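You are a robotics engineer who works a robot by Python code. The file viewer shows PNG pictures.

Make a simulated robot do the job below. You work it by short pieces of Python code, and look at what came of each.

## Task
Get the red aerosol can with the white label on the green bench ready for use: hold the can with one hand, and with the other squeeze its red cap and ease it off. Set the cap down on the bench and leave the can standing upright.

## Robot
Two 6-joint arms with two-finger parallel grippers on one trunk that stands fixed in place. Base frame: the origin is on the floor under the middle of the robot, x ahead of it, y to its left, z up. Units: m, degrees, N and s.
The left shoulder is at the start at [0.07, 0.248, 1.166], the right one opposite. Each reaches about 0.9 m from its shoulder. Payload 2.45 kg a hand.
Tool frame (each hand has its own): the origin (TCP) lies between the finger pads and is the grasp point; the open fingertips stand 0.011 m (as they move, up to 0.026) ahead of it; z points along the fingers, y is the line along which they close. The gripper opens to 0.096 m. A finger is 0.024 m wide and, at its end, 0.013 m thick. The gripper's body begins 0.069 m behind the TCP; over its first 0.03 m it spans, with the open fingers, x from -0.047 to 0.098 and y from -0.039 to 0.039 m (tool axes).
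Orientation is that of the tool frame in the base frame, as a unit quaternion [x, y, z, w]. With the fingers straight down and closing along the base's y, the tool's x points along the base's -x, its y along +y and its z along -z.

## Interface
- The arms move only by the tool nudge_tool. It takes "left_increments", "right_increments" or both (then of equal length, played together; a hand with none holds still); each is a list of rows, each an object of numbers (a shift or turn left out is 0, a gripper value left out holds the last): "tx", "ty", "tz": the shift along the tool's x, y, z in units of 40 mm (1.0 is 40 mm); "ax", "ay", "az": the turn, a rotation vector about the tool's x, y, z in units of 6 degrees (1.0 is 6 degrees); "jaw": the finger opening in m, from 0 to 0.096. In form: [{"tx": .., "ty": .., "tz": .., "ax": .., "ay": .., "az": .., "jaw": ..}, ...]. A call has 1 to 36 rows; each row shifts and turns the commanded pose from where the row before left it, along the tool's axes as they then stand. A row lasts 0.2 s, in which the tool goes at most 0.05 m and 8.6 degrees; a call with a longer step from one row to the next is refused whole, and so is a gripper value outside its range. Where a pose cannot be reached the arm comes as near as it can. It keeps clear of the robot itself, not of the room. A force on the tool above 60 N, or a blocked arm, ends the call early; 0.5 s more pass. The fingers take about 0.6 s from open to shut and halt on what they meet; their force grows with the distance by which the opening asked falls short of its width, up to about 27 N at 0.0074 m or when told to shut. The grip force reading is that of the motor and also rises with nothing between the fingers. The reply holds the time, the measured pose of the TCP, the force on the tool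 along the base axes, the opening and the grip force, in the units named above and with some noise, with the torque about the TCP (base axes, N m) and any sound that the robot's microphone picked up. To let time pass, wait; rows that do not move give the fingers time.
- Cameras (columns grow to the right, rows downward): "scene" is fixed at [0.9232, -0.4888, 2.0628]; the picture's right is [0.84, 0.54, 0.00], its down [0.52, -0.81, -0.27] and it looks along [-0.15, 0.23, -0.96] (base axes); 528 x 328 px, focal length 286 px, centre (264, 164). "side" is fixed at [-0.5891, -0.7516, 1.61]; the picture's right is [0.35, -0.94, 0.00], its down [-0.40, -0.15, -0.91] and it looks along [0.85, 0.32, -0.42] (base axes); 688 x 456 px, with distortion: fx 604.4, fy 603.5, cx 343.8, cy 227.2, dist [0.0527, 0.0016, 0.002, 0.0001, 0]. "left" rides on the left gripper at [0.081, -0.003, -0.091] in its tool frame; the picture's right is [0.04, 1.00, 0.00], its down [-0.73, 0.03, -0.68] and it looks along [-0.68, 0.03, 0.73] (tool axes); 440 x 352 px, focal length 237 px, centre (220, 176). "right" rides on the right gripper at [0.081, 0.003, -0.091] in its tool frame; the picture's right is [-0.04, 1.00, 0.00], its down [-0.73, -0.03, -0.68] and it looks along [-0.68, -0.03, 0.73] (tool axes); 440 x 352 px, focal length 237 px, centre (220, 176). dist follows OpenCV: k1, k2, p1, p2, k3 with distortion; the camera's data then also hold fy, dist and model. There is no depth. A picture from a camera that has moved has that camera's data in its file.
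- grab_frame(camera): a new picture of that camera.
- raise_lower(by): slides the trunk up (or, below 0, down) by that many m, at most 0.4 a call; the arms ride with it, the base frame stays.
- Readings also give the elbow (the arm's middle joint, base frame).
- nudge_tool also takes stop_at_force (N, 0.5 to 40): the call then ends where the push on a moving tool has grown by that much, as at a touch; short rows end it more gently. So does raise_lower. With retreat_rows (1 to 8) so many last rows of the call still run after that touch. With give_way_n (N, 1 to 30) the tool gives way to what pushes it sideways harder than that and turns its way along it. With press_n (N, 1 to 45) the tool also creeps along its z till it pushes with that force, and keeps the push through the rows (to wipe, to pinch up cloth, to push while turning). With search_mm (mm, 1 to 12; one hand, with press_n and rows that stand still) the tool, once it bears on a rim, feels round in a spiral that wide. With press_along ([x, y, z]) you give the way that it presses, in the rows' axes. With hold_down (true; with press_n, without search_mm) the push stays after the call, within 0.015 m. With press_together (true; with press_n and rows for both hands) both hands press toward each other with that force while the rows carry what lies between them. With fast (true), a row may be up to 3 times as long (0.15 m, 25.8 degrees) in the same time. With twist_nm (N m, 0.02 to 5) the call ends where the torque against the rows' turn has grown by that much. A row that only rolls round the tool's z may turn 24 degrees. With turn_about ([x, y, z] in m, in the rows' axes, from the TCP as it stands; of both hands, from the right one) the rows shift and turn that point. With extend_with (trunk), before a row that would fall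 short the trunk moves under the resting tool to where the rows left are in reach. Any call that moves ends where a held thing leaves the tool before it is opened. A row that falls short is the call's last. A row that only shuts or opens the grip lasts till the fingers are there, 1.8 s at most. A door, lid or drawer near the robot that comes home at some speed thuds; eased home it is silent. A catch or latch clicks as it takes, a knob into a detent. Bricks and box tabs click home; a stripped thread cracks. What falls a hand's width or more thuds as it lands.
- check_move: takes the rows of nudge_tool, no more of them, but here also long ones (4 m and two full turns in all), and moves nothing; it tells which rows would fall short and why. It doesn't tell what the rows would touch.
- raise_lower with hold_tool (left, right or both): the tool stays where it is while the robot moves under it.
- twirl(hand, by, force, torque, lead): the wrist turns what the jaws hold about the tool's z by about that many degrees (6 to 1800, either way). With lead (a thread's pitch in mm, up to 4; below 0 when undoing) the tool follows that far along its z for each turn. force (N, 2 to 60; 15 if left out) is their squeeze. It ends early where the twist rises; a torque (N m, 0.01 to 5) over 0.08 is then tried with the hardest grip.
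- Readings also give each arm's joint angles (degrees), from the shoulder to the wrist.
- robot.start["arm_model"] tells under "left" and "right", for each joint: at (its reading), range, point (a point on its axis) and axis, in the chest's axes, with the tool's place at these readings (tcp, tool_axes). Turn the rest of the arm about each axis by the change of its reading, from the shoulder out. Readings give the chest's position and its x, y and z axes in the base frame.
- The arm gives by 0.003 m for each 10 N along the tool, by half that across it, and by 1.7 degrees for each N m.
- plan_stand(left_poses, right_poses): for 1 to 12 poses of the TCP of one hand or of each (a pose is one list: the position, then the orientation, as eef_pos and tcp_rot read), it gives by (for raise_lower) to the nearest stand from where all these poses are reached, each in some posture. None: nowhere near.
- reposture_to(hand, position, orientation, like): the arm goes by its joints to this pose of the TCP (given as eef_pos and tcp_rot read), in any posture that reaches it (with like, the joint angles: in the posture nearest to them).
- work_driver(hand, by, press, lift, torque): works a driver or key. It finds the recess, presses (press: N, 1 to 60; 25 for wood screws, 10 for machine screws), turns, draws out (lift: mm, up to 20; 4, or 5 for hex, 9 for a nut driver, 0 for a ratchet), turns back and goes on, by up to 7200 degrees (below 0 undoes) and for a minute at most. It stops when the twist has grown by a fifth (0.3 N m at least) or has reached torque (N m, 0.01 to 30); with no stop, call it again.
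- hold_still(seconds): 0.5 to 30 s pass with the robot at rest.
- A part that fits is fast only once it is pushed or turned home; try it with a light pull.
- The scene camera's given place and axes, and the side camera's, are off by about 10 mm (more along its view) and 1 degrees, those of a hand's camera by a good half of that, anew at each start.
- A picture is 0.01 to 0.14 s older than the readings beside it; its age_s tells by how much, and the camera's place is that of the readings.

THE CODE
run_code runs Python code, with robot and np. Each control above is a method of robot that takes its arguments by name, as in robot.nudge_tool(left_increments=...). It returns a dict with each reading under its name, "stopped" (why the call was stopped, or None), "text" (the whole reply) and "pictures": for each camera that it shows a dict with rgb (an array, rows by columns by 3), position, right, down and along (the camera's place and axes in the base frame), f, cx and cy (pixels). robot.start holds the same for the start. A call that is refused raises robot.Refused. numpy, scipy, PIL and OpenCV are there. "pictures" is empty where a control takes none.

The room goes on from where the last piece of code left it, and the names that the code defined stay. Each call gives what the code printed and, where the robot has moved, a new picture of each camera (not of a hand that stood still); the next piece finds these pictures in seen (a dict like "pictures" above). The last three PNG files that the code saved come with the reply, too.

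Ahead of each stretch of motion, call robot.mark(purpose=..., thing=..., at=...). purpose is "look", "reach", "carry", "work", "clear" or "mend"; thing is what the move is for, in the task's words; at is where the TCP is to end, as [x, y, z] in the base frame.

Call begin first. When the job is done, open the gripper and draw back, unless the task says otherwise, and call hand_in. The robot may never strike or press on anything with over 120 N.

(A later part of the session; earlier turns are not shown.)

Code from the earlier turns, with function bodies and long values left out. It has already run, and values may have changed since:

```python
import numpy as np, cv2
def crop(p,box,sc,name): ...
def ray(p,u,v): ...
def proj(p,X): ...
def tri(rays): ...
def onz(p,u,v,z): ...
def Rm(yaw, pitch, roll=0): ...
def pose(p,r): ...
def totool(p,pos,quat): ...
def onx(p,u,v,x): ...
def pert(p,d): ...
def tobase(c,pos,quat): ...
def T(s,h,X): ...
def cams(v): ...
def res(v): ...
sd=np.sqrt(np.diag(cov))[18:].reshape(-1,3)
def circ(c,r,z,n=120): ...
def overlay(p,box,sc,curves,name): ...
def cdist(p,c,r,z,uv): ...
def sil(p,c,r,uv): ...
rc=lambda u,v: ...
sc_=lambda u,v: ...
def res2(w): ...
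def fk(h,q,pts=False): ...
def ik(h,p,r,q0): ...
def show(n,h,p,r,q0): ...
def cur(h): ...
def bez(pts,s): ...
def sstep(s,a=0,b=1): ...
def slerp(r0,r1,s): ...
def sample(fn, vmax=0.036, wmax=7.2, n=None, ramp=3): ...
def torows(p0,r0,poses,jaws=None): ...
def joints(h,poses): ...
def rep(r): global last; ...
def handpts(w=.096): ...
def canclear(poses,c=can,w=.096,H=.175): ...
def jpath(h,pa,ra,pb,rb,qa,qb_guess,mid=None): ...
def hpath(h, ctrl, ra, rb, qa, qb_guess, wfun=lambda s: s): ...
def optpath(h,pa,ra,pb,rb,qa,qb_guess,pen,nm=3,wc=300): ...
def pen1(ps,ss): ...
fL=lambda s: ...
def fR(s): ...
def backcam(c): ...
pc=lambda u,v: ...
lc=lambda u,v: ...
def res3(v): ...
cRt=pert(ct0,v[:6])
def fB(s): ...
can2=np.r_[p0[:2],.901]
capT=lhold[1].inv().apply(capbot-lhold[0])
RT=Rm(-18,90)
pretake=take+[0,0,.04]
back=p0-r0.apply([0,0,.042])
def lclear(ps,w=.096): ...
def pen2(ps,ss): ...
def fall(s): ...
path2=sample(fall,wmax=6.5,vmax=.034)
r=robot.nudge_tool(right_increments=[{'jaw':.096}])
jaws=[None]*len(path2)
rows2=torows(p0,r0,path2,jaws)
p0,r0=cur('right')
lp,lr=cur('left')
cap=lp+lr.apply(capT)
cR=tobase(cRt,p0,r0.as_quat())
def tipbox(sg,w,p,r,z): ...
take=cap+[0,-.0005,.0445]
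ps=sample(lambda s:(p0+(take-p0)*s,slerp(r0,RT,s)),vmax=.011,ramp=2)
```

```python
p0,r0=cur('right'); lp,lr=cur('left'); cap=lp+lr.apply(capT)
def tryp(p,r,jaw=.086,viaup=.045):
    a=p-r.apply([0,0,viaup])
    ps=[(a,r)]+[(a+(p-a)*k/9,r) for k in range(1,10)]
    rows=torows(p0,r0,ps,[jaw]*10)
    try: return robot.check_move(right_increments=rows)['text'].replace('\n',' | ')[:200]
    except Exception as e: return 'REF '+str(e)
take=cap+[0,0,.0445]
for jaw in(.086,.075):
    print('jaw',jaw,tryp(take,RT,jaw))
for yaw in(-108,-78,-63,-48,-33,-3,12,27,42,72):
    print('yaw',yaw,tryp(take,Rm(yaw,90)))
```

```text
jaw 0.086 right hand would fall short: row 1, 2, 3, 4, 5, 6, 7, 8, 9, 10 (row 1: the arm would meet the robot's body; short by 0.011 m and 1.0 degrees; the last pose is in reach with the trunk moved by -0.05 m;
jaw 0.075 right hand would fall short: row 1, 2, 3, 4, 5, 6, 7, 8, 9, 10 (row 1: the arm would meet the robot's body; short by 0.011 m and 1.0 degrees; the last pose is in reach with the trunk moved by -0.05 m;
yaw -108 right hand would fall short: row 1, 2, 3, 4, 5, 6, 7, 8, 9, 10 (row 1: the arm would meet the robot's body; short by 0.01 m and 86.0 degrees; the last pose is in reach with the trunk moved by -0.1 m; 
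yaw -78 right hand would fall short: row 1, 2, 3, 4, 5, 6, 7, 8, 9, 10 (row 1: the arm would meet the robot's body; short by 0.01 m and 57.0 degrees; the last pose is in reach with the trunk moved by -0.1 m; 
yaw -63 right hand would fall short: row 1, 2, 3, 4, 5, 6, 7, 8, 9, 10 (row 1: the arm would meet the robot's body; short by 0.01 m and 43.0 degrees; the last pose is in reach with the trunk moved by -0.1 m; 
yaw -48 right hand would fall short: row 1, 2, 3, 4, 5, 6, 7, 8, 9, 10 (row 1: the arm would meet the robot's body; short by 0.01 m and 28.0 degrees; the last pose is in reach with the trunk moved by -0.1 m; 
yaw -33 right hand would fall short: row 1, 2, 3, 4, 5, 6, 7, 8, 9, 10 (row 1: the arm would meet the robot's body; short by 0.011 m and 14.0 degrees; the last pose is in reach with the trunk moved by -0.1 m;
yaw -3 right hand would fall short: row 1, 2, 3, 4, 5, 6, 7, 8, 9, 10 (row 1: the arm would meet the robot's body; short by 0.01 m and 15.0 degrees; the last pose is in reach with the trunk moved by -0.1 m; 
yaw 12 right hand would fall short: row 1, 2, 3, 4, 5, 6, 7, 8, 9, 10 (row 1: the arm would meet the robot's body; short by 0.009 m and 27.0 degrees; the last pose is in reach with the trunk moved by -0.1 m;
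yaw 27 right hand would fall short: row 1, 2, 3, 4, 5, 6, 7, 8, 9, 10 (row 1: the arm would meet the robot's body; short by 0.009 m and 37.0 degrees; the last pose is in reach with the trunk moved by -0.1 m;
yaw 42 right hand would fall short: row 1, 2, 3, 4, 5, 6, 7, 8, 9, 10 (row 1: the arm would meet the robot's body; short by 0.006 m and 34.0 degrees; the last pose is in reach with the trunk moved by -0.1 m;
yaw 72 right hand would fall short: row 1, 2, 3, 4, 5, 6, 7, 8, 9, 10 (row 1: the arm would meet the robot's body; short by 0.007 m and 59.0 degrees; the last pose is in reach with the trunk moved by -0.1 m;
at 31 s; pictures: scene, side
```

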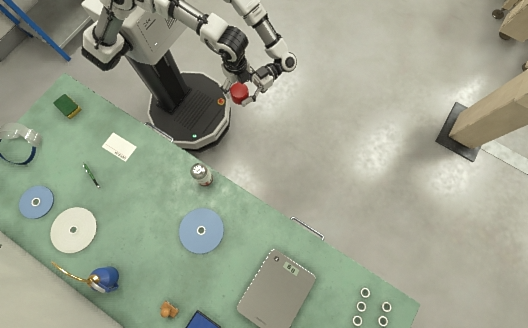

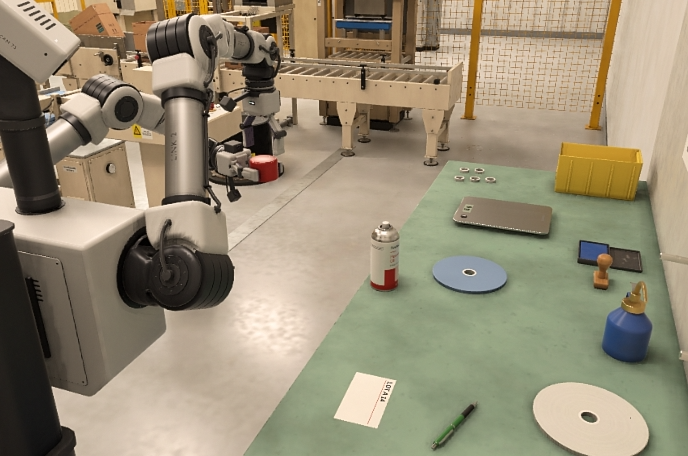

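```python
def chk(R_=None,L_=None,n=400):
    kw={}
    if R_ is not None: kw['right_increments']=torows(p0,r0,R_)
    if L_ is not None: kw['left_increments']=torows(lp,lr,L_)
    try: return robot.check_move(**kw)['text'].replace('\n',' | ')[:n]
    except Exception as e: return 'REF '+str(e)
for nme,d in dict(xp=[1,0,0],xm=[-1,0,0],yp=[0,1,0],ym=[0,-1,0],zp=[0,0,1],zm=[0,0,-1]).items():
    print('R',nme,chk([(p0+np.array(d)*.01*k,r0) for k in(1,2,3)]))
lb=lp-lr.apply([0,0,.15])
print('left away, right down',chk([(p0,r0)]*4+[(p0+(take-p0)*k/4,r0) for k in range(1,5)],[(lp+(lb-lp)*k/4,lr) for k in range(1,5)]+[(lb,lr)]*4))
for nme,d in dict(xp=[1,0,0],xm=[-1,0,0],yp=[0,1,0],ym=[0,-1,0],zp=[0,0,1],zm=[0,0,-1]).items():
    print('L',nme,chk(None,[(lp+np.array(d)*.01*k,lr) for k in(1,2,3,4)]))
crop(seen['scene'],(60,0,330,130),5,'a.png')
crop(seen['side'],(0,0,330,330),3,'b.png')
```

```text
R xp every row is in reach
R xm right hand would fall short: row 1, 2, 3 (row 1: the arm would meet the robot's body; short by 0.01 m and 0.0 degrees; the last pose is in reach with the trunk moved by -0.05 m; with extend_with the robot looks for a place from which the rows are in reach)
R yp right hand would fall short: row 1, 2, 3 (row 1: the arm would meet the robot's body; short by 0.01 m and 0.0 degrees; the last pose is in reach with the trunk moved by -0.15 m; with extend_with the robot looks for a place from which the rows are in reach)
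R ym every row is in reach
R zp every row is in reach
R zm right hand would fall short: row 1, 2, 3 (row 1: the arm would meet the robot's body; short by 0.01 m and 0.0 degrees; the last pose is in reach with the trunk moved by -0.05 m; with extend_with the robot looks for a place from which the rows are in reach)
left away, right down right hand would fall short: row 5, 6, 7, 8 (row 5: the arm would meet the robot's body; short by 0.009 m and 0.0 degrees; the last pose is in reach with the trunk moved by -0.05 m; with extend_with the robot looks for a place from which the rows are in reach)
L xp every row is in reach
L xm left hand would fall short: row 3, 4 (row 3: the arm would meet the robot's body; short by 0.007 m and 0.0 degrees; the last pose is in reach with the trunk moved by 0.05 m; with extend_with the robot looks for a place from which the rows are in reach)
L yp every row is in reach
L ym left hand would fall short: row 3, 4 (row 3: the arm would meet the robot's body; short by 0.007 m and 0.0 degrees; the last pose is in reach with the trunk moved by 0.05 m; with extend_with the robot looks for a place from which the rows are in reach)
L zp every row is in reach
L zm every row is in reach
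at 31 s; pictures: scene, side, a.png, b.png
```

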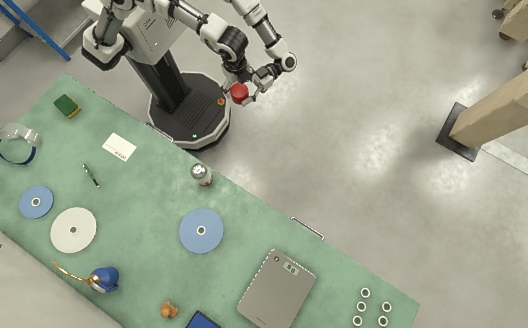

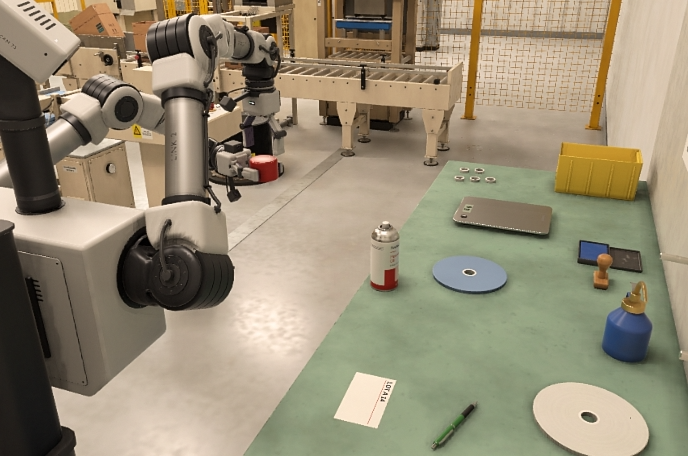

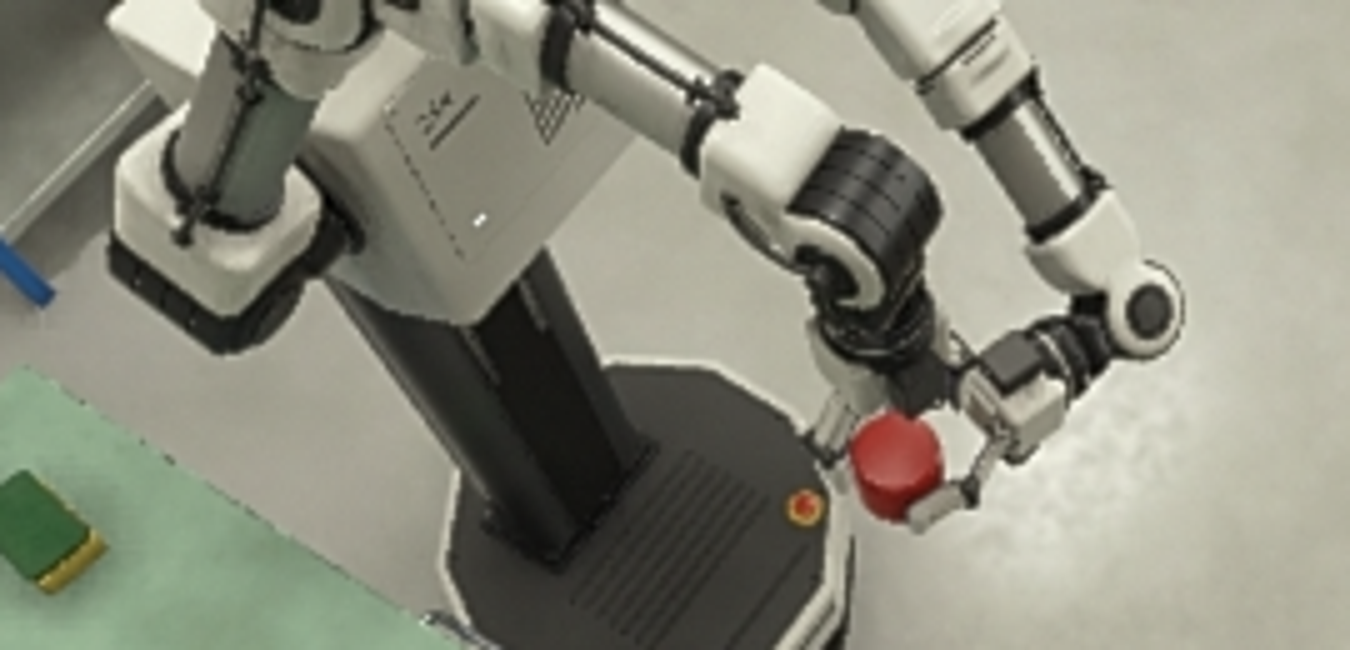

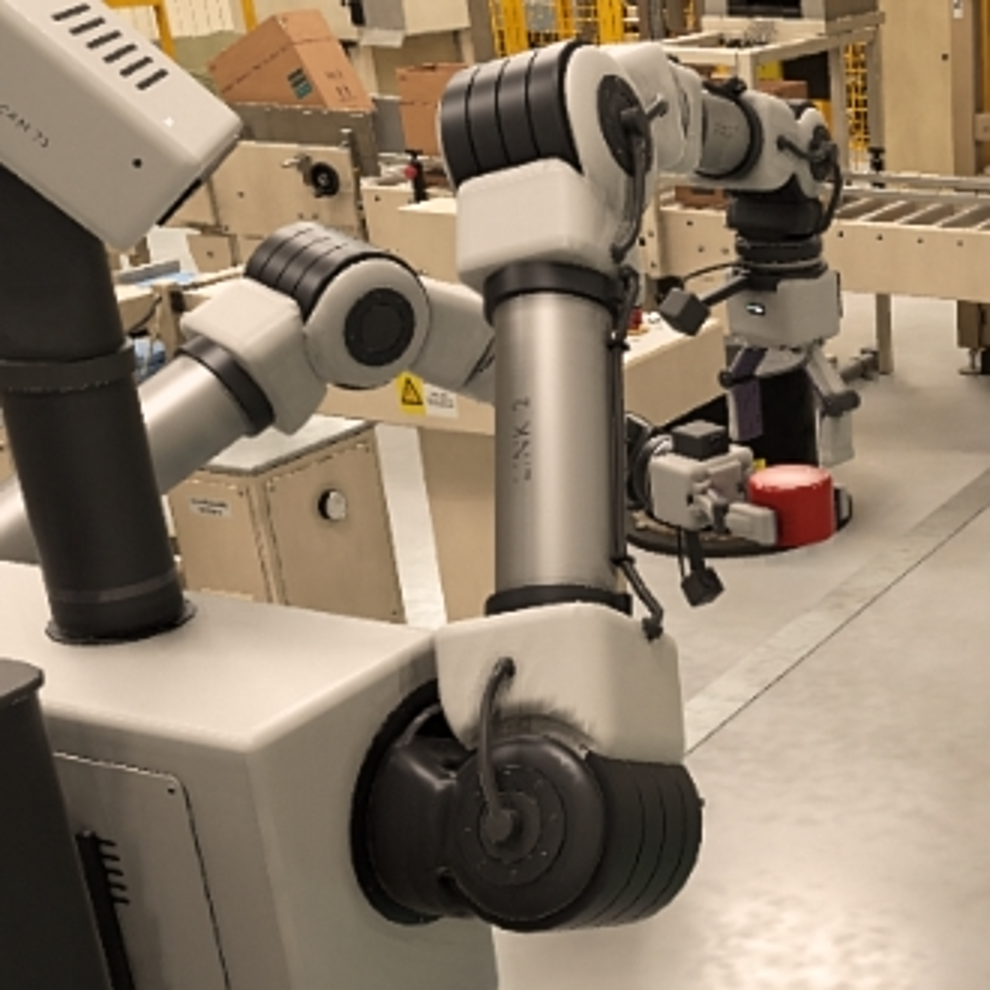

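```python
goal=p0+r0.apply([0,0,.0445]); lt=lp+(goal-cap); print(lt-lp)
ps=sample(lambda s:(lp+(lt-lp)*s,lr),vmax=.011,ramp=2)
rowsL=torows(lp,lr,ps)
t=robot.check_move(left_increments=rowsL)['text']; print(t); assert 'every row' in t
t=robot.check_move(right_increments=[{'jaw':.059}])['text']; print(t)
robot.mark(purpose="carry",thing="red cap",at=list(map(float,lt)))
r=robot.nudge_tool(left_increments=rowsL); last=r
print(r['stopped'],r['left_eef_pos'],lt,r['left_wrist_force'],r['right_wrist_force'],r['right_eef_pos'])
assert r['stopped'] is None and np.linalg.norm(np.array(r['left_eef_pos'])-lt)<.003
robot.mark(purpose="reach",thing="red cap",at=list(map(float,p0)))
rep(robot.nudge_tool(right_increments=[{'jaw':.059}]))
```

```text
[ 0.0021 -0.0018  0.0349]
every row is in reach
every row is in reach
None [0.5835, -0.1058, 1.1865] [ 0.5834 -0.1047  1.1861] [0.3, 0.0, 0.3] [0.7, 0.6, 0.3] [0.582, -0.1079, 1.2136]
time: 33.5
left_eef_pos: [0.5837, -0.1054, 1.1862]
left_tcp_rot: [0.573, 0.414, -0.573, 0.414]
left_wrist_force: [0.4, 1.9, -1.8]
left_mean force: [-0.18, 0.71, -1.37]
left_moment: [-0.06, 0.05, -0.04]
left_width: 0.0653
left_grasp_force: 26.5
left_joint angles: [125.7, -18.1, 0.0, 71.4, 96.2, -99.0, -127.1]
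left_elbow: [0.3784, 0.1321, 1.3509]
right_eef_pos: [0.5826, -0.1078, 1.2149]
right_tcp_rot: [0.158, 0.987, 0.004, 0.002]
right_wrist_force: [-2.0, -0.4, 2.3]
right_mean force: [-0.32, -1.02, 1.29]
right_moment: [0.0, -0.04, 0.08]
right_width: 0.066
right_grasp_force: 21.0
right_joint angles: [151.8, -16.6, 0.0, 74.9, 15.4, -75.7, 22.5]
right_elbow: [0.2661, -0.1428, 1.471]
right joints allow a turn about the tool's z of: [150.0, -190.0]
trunk travel left (down, up): [-0.65, 0.19]
chest position: [0.0049, -0.0008, 1.1658]
chest axes: [[1.0, 0.0, -0.0043], [0.0, 1.0, 0.0002], [0.0043, -0.0002, 1.0]]
at 34 s; pictures: scene, right, left, side
```

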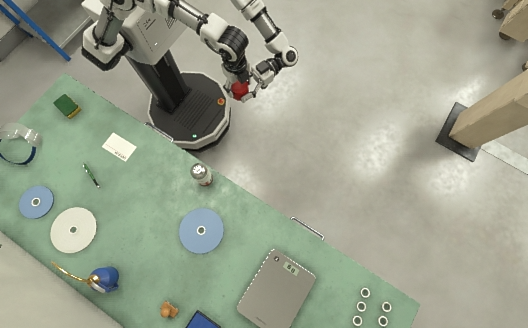

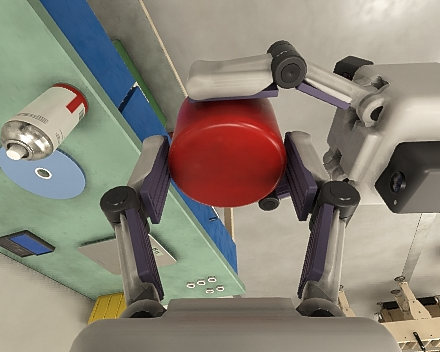

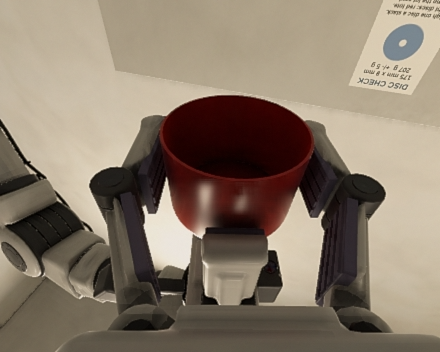

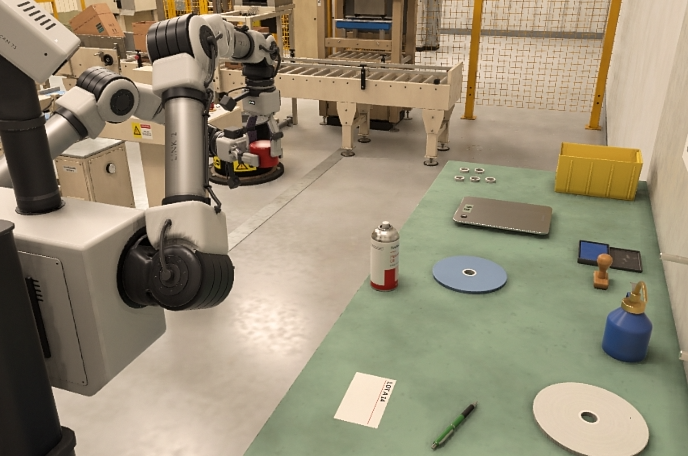

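```python
p0,r0=cur('right'); lp,lr=cur('left'); cap=lp+lr.apply(capT)
capR=r0.inv().apply(cap-p0); print(capR)
spot=np.array([.45,-.455,.901]); RS=Rm(-18,90)
endS=spot-RS.apply(capR)+[0,0,.007]
ctrlC=[p0,p0+[-.035,-.13,0],endS+[0,.02,.17],endS]
pC=sample(lambda s:(bez(ctrlC,s),slerp(r0,RS,s)),vmax=.034,ramp=4)
capcl=[np.linalg.norm((p+r.apply(capR))[:2]-can2[:2])-.066 for p,r in pC]
print(np.c_[joints('right',pC).round(0),np.array([p for p,r in pC]).round(3),canclear(pC,can2,.066).round(3),np.round(capcl,3)])
rowsC=torows(p0,r0,pC)
print(robot.check_move(right_increments=rowsC)['text'])
lb=lp-lr.apply([0,0,.08])
rowsL=[{'jaw':.096}]+torows(lp,lr,sample(lambda s:(lp+(lb-lp)*s,lr),vmax=.025,ramp=2))
print(robot.check_move(left_increments=rowsL)['text'])
```

```text
[-0.0002 -0.0008  0.0458]
[[151.    -16.      0.     74.     14.    -76.     22.      0.581  -0.114   1.215   0.237   0.294   0.22 ]
 [152.    -14.      0.     76.     14.    -75.     22.      0.577  -0.127   1.214   0.226   0.293   0.207]
 [153.    -13.      0.     79.     12.    -73.     20.      0.571  -0.145   1.213   0.21    0.292   0.189]
 [154.    -10.      0.     83.     10.    -71.     19.      0.563  -0.17    1.209   0.188   0.288   0.165]
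 [156.     -6.      0.     87.      7.    -68.     18.      0.552  -0.2     1.202   0.162   0.281   0.136]
 [157.     -2.      0.     91.      3.    -66.     18.      0.541  -0.229   1.193   0.138   0.272   0.109]
 [158.      2.      0.     95.     -2.    -63.     18.      0.53   -0.258   1.182   0.115   0.261   0.085]
 [159.      6.      0.     99.     -6.    -60.     19.      0.518  -0.286   1.169   0.096   0.248   0.065]
 [160.     11.      0.    102.    -12.    -58.     21.      0.507  -0.313   1.154   0.08    0.233   0.049]
 [160.     16.      0.    105.    -18.    -56.     23.      0.496  -0.338   1.137   0.07    0.216   0.04 ]
 [160.     22.      0.    107.    -25.    -54.     26.      0.486  -0.363   1.118   0.067   0.197   0.038]
 [160.     27.      0.    109.    -32.    -53.     29.      0.476  -0.385   1.096   0.062   0.176   0.042]
 [159.     33.      0.    111.    -40.    -52.     32.      0.468  -0.406   1.072   0.063   0.152   0.05 ]
 [158.     38.      0.    112.    -47.    -52.     35.      0.46   -0.423   1.046   0.051   0.125   0.059]
 [156.     43.      0.    113.    -53.    -51.     38.      0.455  -0.438   1.017   0.042   0.096   0.068]
 [154.     45.      0.    113.    -57.    -49.     40.      0.452  -0.446   0.992   0.046   0.072   0.074]
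 [152.     47.      0.    113.    -60.    -48.     41.      0.45   -0.451   0.973   0.049   0.053   0.077]
 [150.     47.      0.    113.    -62.    -46.     42.      0.45   -0.453   0.96    0.05    0.04    0.078]
 [149.     47.      0.    113.    -62.    -46.     42.      0.45   -0.454   0.954   0.05    0.033   0.078]]
every row is in reach
every row is in reach
at 34 s; pictures: scene, side
```

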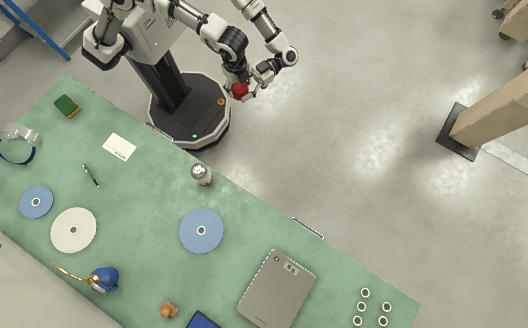

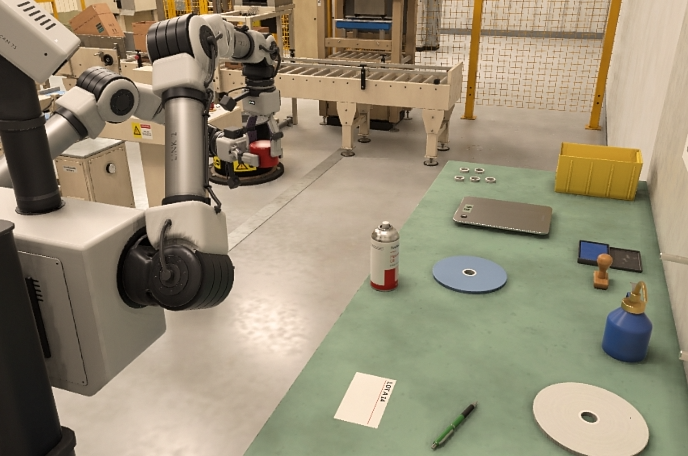

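```python
robot.mark(purpose="clear",thing="red cap",at=list(map(float,lb)))
r=robot.nudge_tool(left_increments=rowsL); last=r
print(r['stopped'],r['left_width'],r['right_width'],r['right_grasp_force'],'heard' in r['text'])
assert r['stopped'] is None and r['right_width']>.063 and r['right_grasp_force']>10
robot.mark(purpose="carry",thing="red cap",at=list(map(float,endS-[0,0,.007])))
r=robot.nudge_tool(right_increments=rowsC); last=r
print(r['stopped'],r['right_eef_pos'],r['right_tcp_rot'],r['right_wrist_force'],r['right_width'],'heard' in r['text'])
if r['stopped'] is None and np.linalg.norm(np.array(r['right_eef_pos'])-endS)<.005:
    p,rr=cur('right')
    ps=[(p-np.array([0,0,d]),rr) for d in np.arange(1,8)*.0018]
    rep(robot.nudge_tool(right_increments=torows(p,rr,ps),stop_at_force=2.5))
else: print(r['text'])
```

```text
None 0.096 0.066 21.3 False
None [0.4497, -0.4552, 0.954] [0.157, 0.988, 0.003, 0.0] [-0.3, -0.1, 0.0] 0.066 False
time: 42.3
left_eef_pos: [0.6078, -0.0309, 1.1855]
left_tcp_rot: [-0.574, -0.413, 0.574, -0.413]
left_wrist_force: [0.7, -0.1, -0.5]
left_moment: [0.02, 0.01, -0.02]
left_width: 0.096
left_grasp_force: 0.0
left_joint angles: [123.1, -8.9, 0.0, 68.2, 87.6, -101.7, -126.2]
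left_elbow: [0.4017, 0.1906, 1.3434]
right_eef_pos: [0.4493, -0.4545, 0.9468]
right_tcp_rot: [0.157, 0.988, 0.002, 0.001]
right_wrist_force: [0.8, 0.5, 0.0]
right_moment: [-0.03, -0.08, -0.02]
right_width: 0.066
right_grasp_force: 21.2
right_joint angles: [149.5, 48.5, 0.0, 114.5, -64.6, -45.3, 43.8]
right_elbow: [0.2191, -0.5294, 1.3632]
right joints allow a turn about the tool's z of: [130.0, -210.0]
trunk travel left (down, up): [-0.65, 0.19]
chest position: [0.0037, -0.0015, 1.1645]
chest axes: [[1.0, 0.0, -0.0039], [0.0, 1.0, 0.0017], [0.0039, -0.0017, 1.0]]
stopped in row 5 (right hand): the force on the tool changed by as much as was asked; the commanded pose now lies on the row's line, as far along as the tool got
at 42 s; pictures: scene, right, left, side
```

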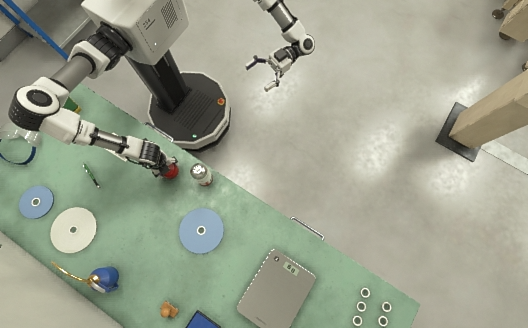

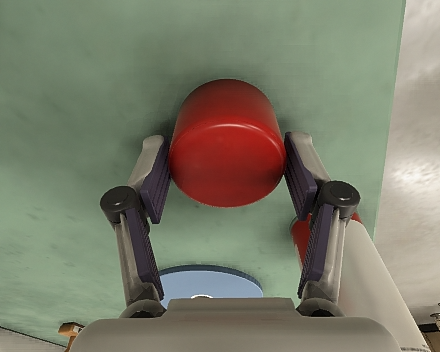

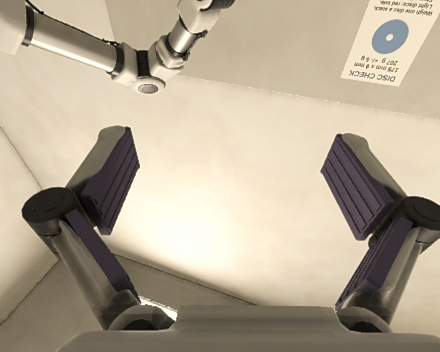

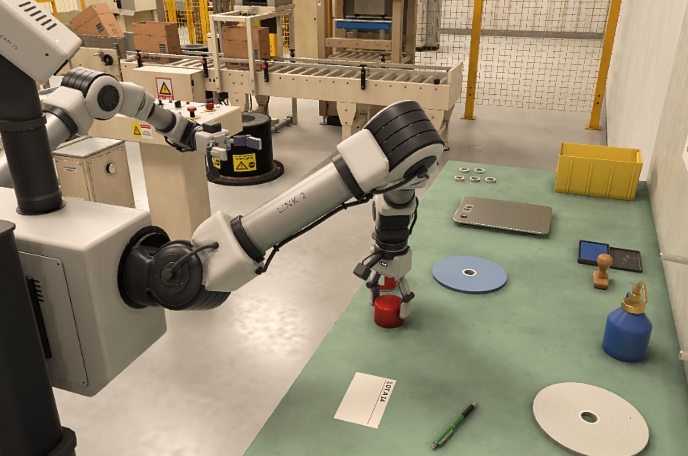

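```python
p0,r0=cur('right')
fin=p0+[-.02,.02,.17]
ctrlE=[p0,p0+[0,0,.08],fin]
pE=sample(lambda s:(bez(ctrlE,s),r0),vmax=.034,ramp=3)
rows=[{'jaw':.096}]+torows(p0,r0,pE)
print(canclear(pE,can2)[:,0].round(3))
t=robot.check_move(right_increments=rows)['text']; print(t); assert 'every row' in t
robot.mark(purpose="clear",thing="red cap",at=list(map(float,fin)))
rep(robot.nudge_tool(right_increments=rows))
sd=robot.grab_frame(camera='side')['pictures']['side']; sn=robot.grab_frame(camera='scene')['pictures']['scene']
crop(sd,(335,200,445,340),7,'a.png'); crop(sn,(140,130,240,210),9,'b.png')
```

```text
[0.051 0.052 0.052 0.055 0.069 0.082 0.087 0.093 0.097]
right hand would fall short: row 10 (row 10: joint 1 at its end (1 is at the shoulder); short by 0.009 m and 0.0 degrees; the last pose is in reach with the trunk moved by 0.05 m; with extend_with the robot looks for a place from which the rows are in reach)
Traceback (most recent call last):
  File "code31", line 8, in <module>
    t=robot.check_move(right_increments=rows)['text']; print(t); assert 'every row' in t
                                                                        ^^^^^^^^^^^^^^^^
AssertionError
at 42 s; pictures: scene, side
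```

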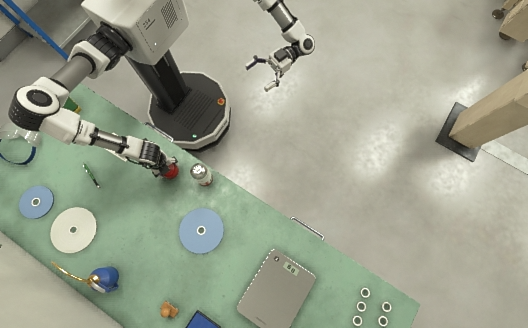

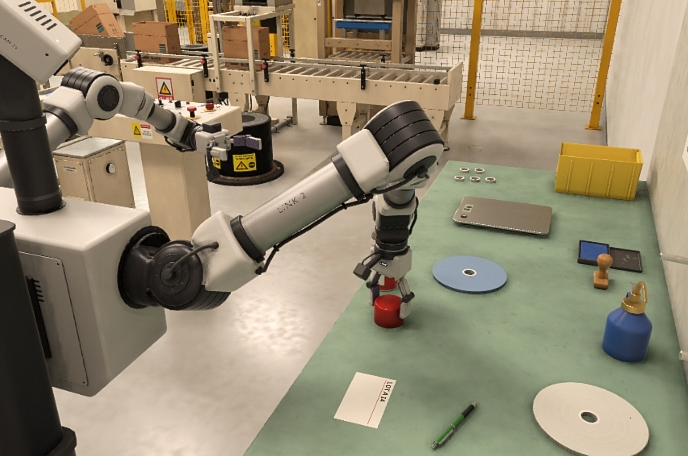

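```python
fin=p0+[0,0,.14]
pE=sample(lambda s:(p0+(fin-p0)*s,r0),vmax=.034,ramp=3)
rows=[{'jaw':.096}]+torows(p0,r0,pE)
print(canclear(pE,can2)[:,0].round(3),joints('right',pE)[-1].round(0))
t=robot.check_move(right_increments=rows)['text']; print(t); assert 'every row' in t
robot.mark(purpose="clear",thing="red cap",at=list(map(float,fin)))
rep(robot.nudge_tool(right_increments=rows))
sd=robot.grab_frame(camera='side')['pictures']['side']; sn=robot.grab_frame(camera='scene')['pictures']['scene']
crop(sd,(335,200,445,340),7,'a.png'); crop(sn,(140,130,240,210),9,'b.png')
```

```text
[0.051 0.051 0.051 0.052 0.064 0.07  0.07  0.07 ] [166.  43.   0. 109. -49. -62.  33.]
every row is in reach
time: 44.8
left_eef_pos: [0.6079, -0.0309, 1.1855]
left_tcp_rot: [-0.573, -0.415, 0.573, -0.413]
left_wrist_force: [0.3, -0.2, 0.4]
left_moment: [-0.01, 0.01, -0.03]
left_width: 0.096
left_grasp_force: 0.1
left_joint angles: [123.1, -8.9, 0.0, 68.1, 87.6, -101.6, -126.2]
left_elbow: [0.4017, 0.1906, 1.3434]
right_eef_pos: [0.4516, -0.4552, 1.0853]
right_tcp_rot: [0.157, 0.988, 0.002, 0.0]
right_wrist_force: [-0.2, -0.2, 0.3]
right_moment: [0.02, 0.02, -0.02]
right_width: 0.0957
right_grasp_force: 0.1
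right_joint angles: [166.3, 43.7, 0.0, 110.3, -49.3, -61.9, 33.7]
right_elbow: [0.1634, -0.5051, 1.4216]
right joints allow a turn about the tool's z of: [140.0, -200.0]
trunk travel left (down, up): [-0.65, 0.19]
chest position: [0.0036, -0.0015, 1.1645]
chest axes: [[1.0, 0.0, -0.0039], [0.0, 1.0, 0.0017], [0.0039, -0.0017, 1.0]]
at 45 s; pictures: scene, right, side, a.png, b.png
```

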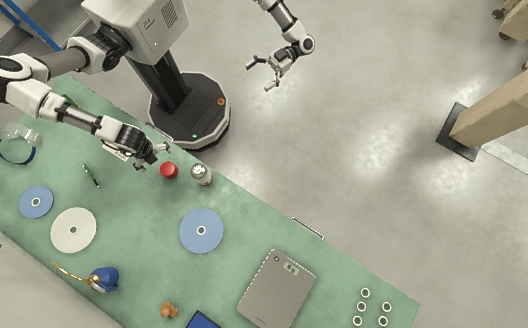

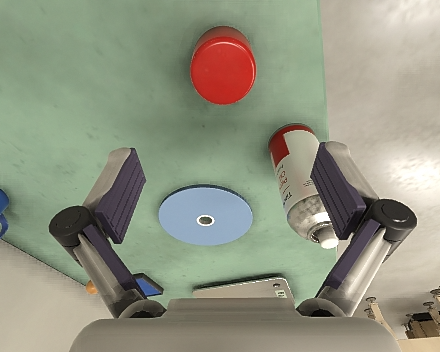

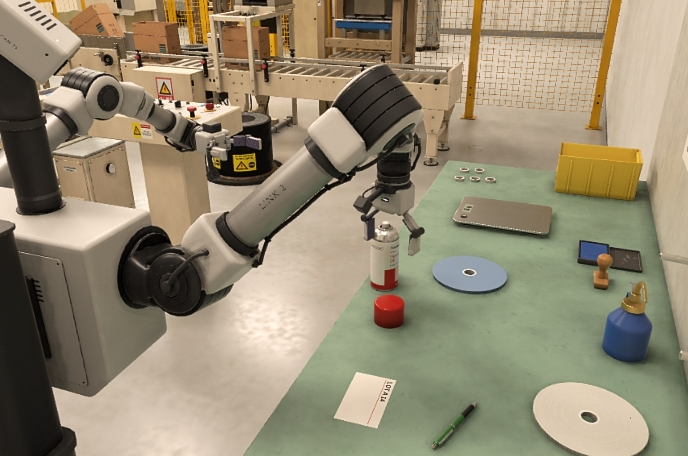

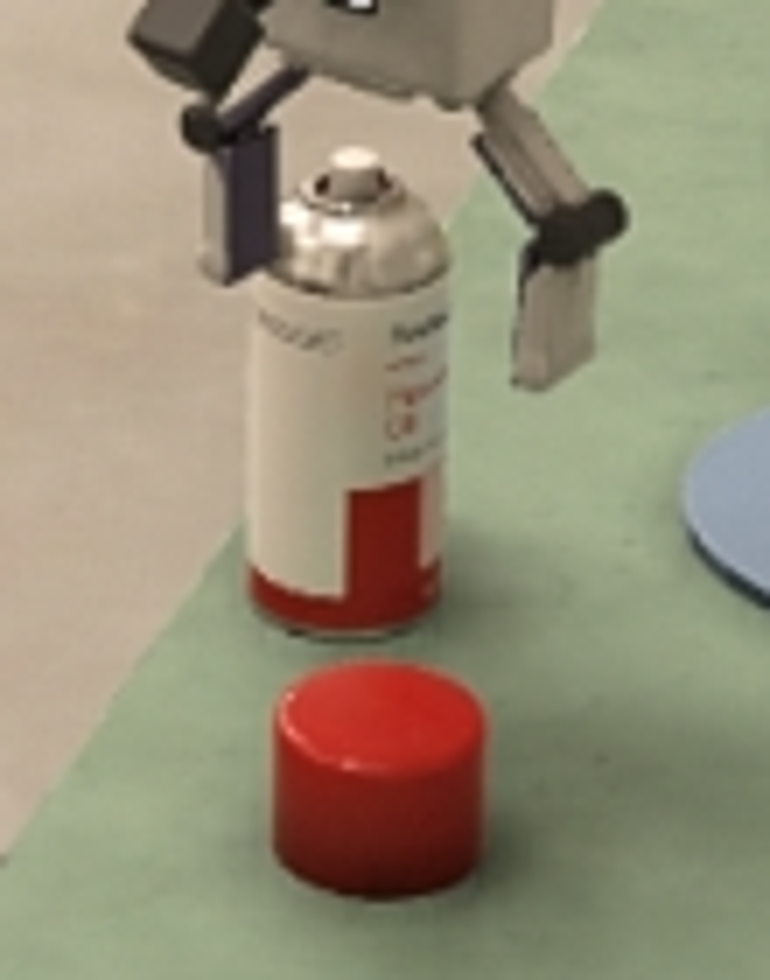

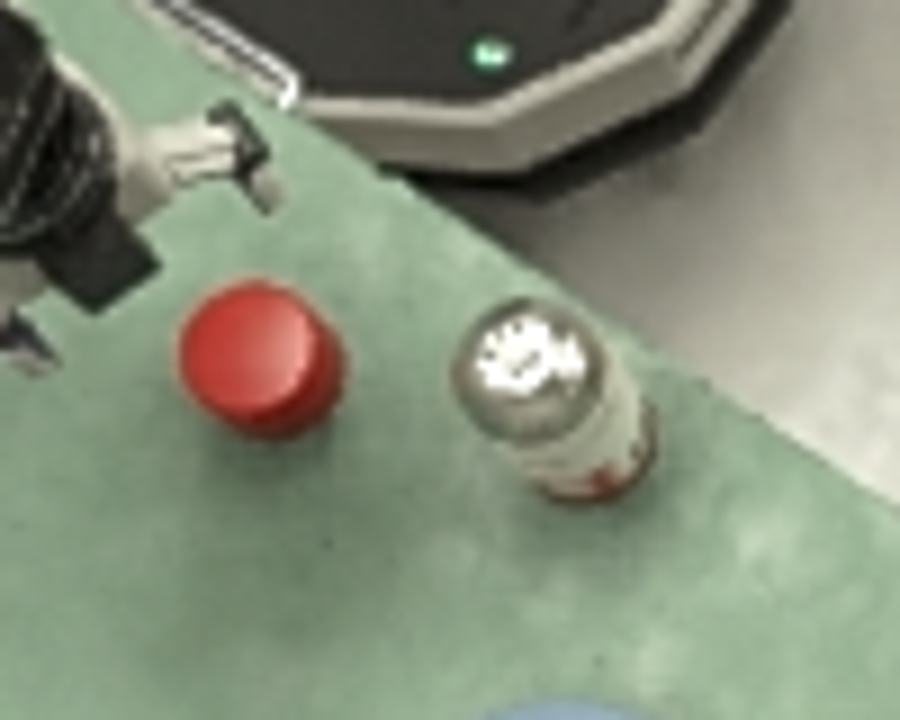

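Request:
hand_in()

```text
Handed in.
```

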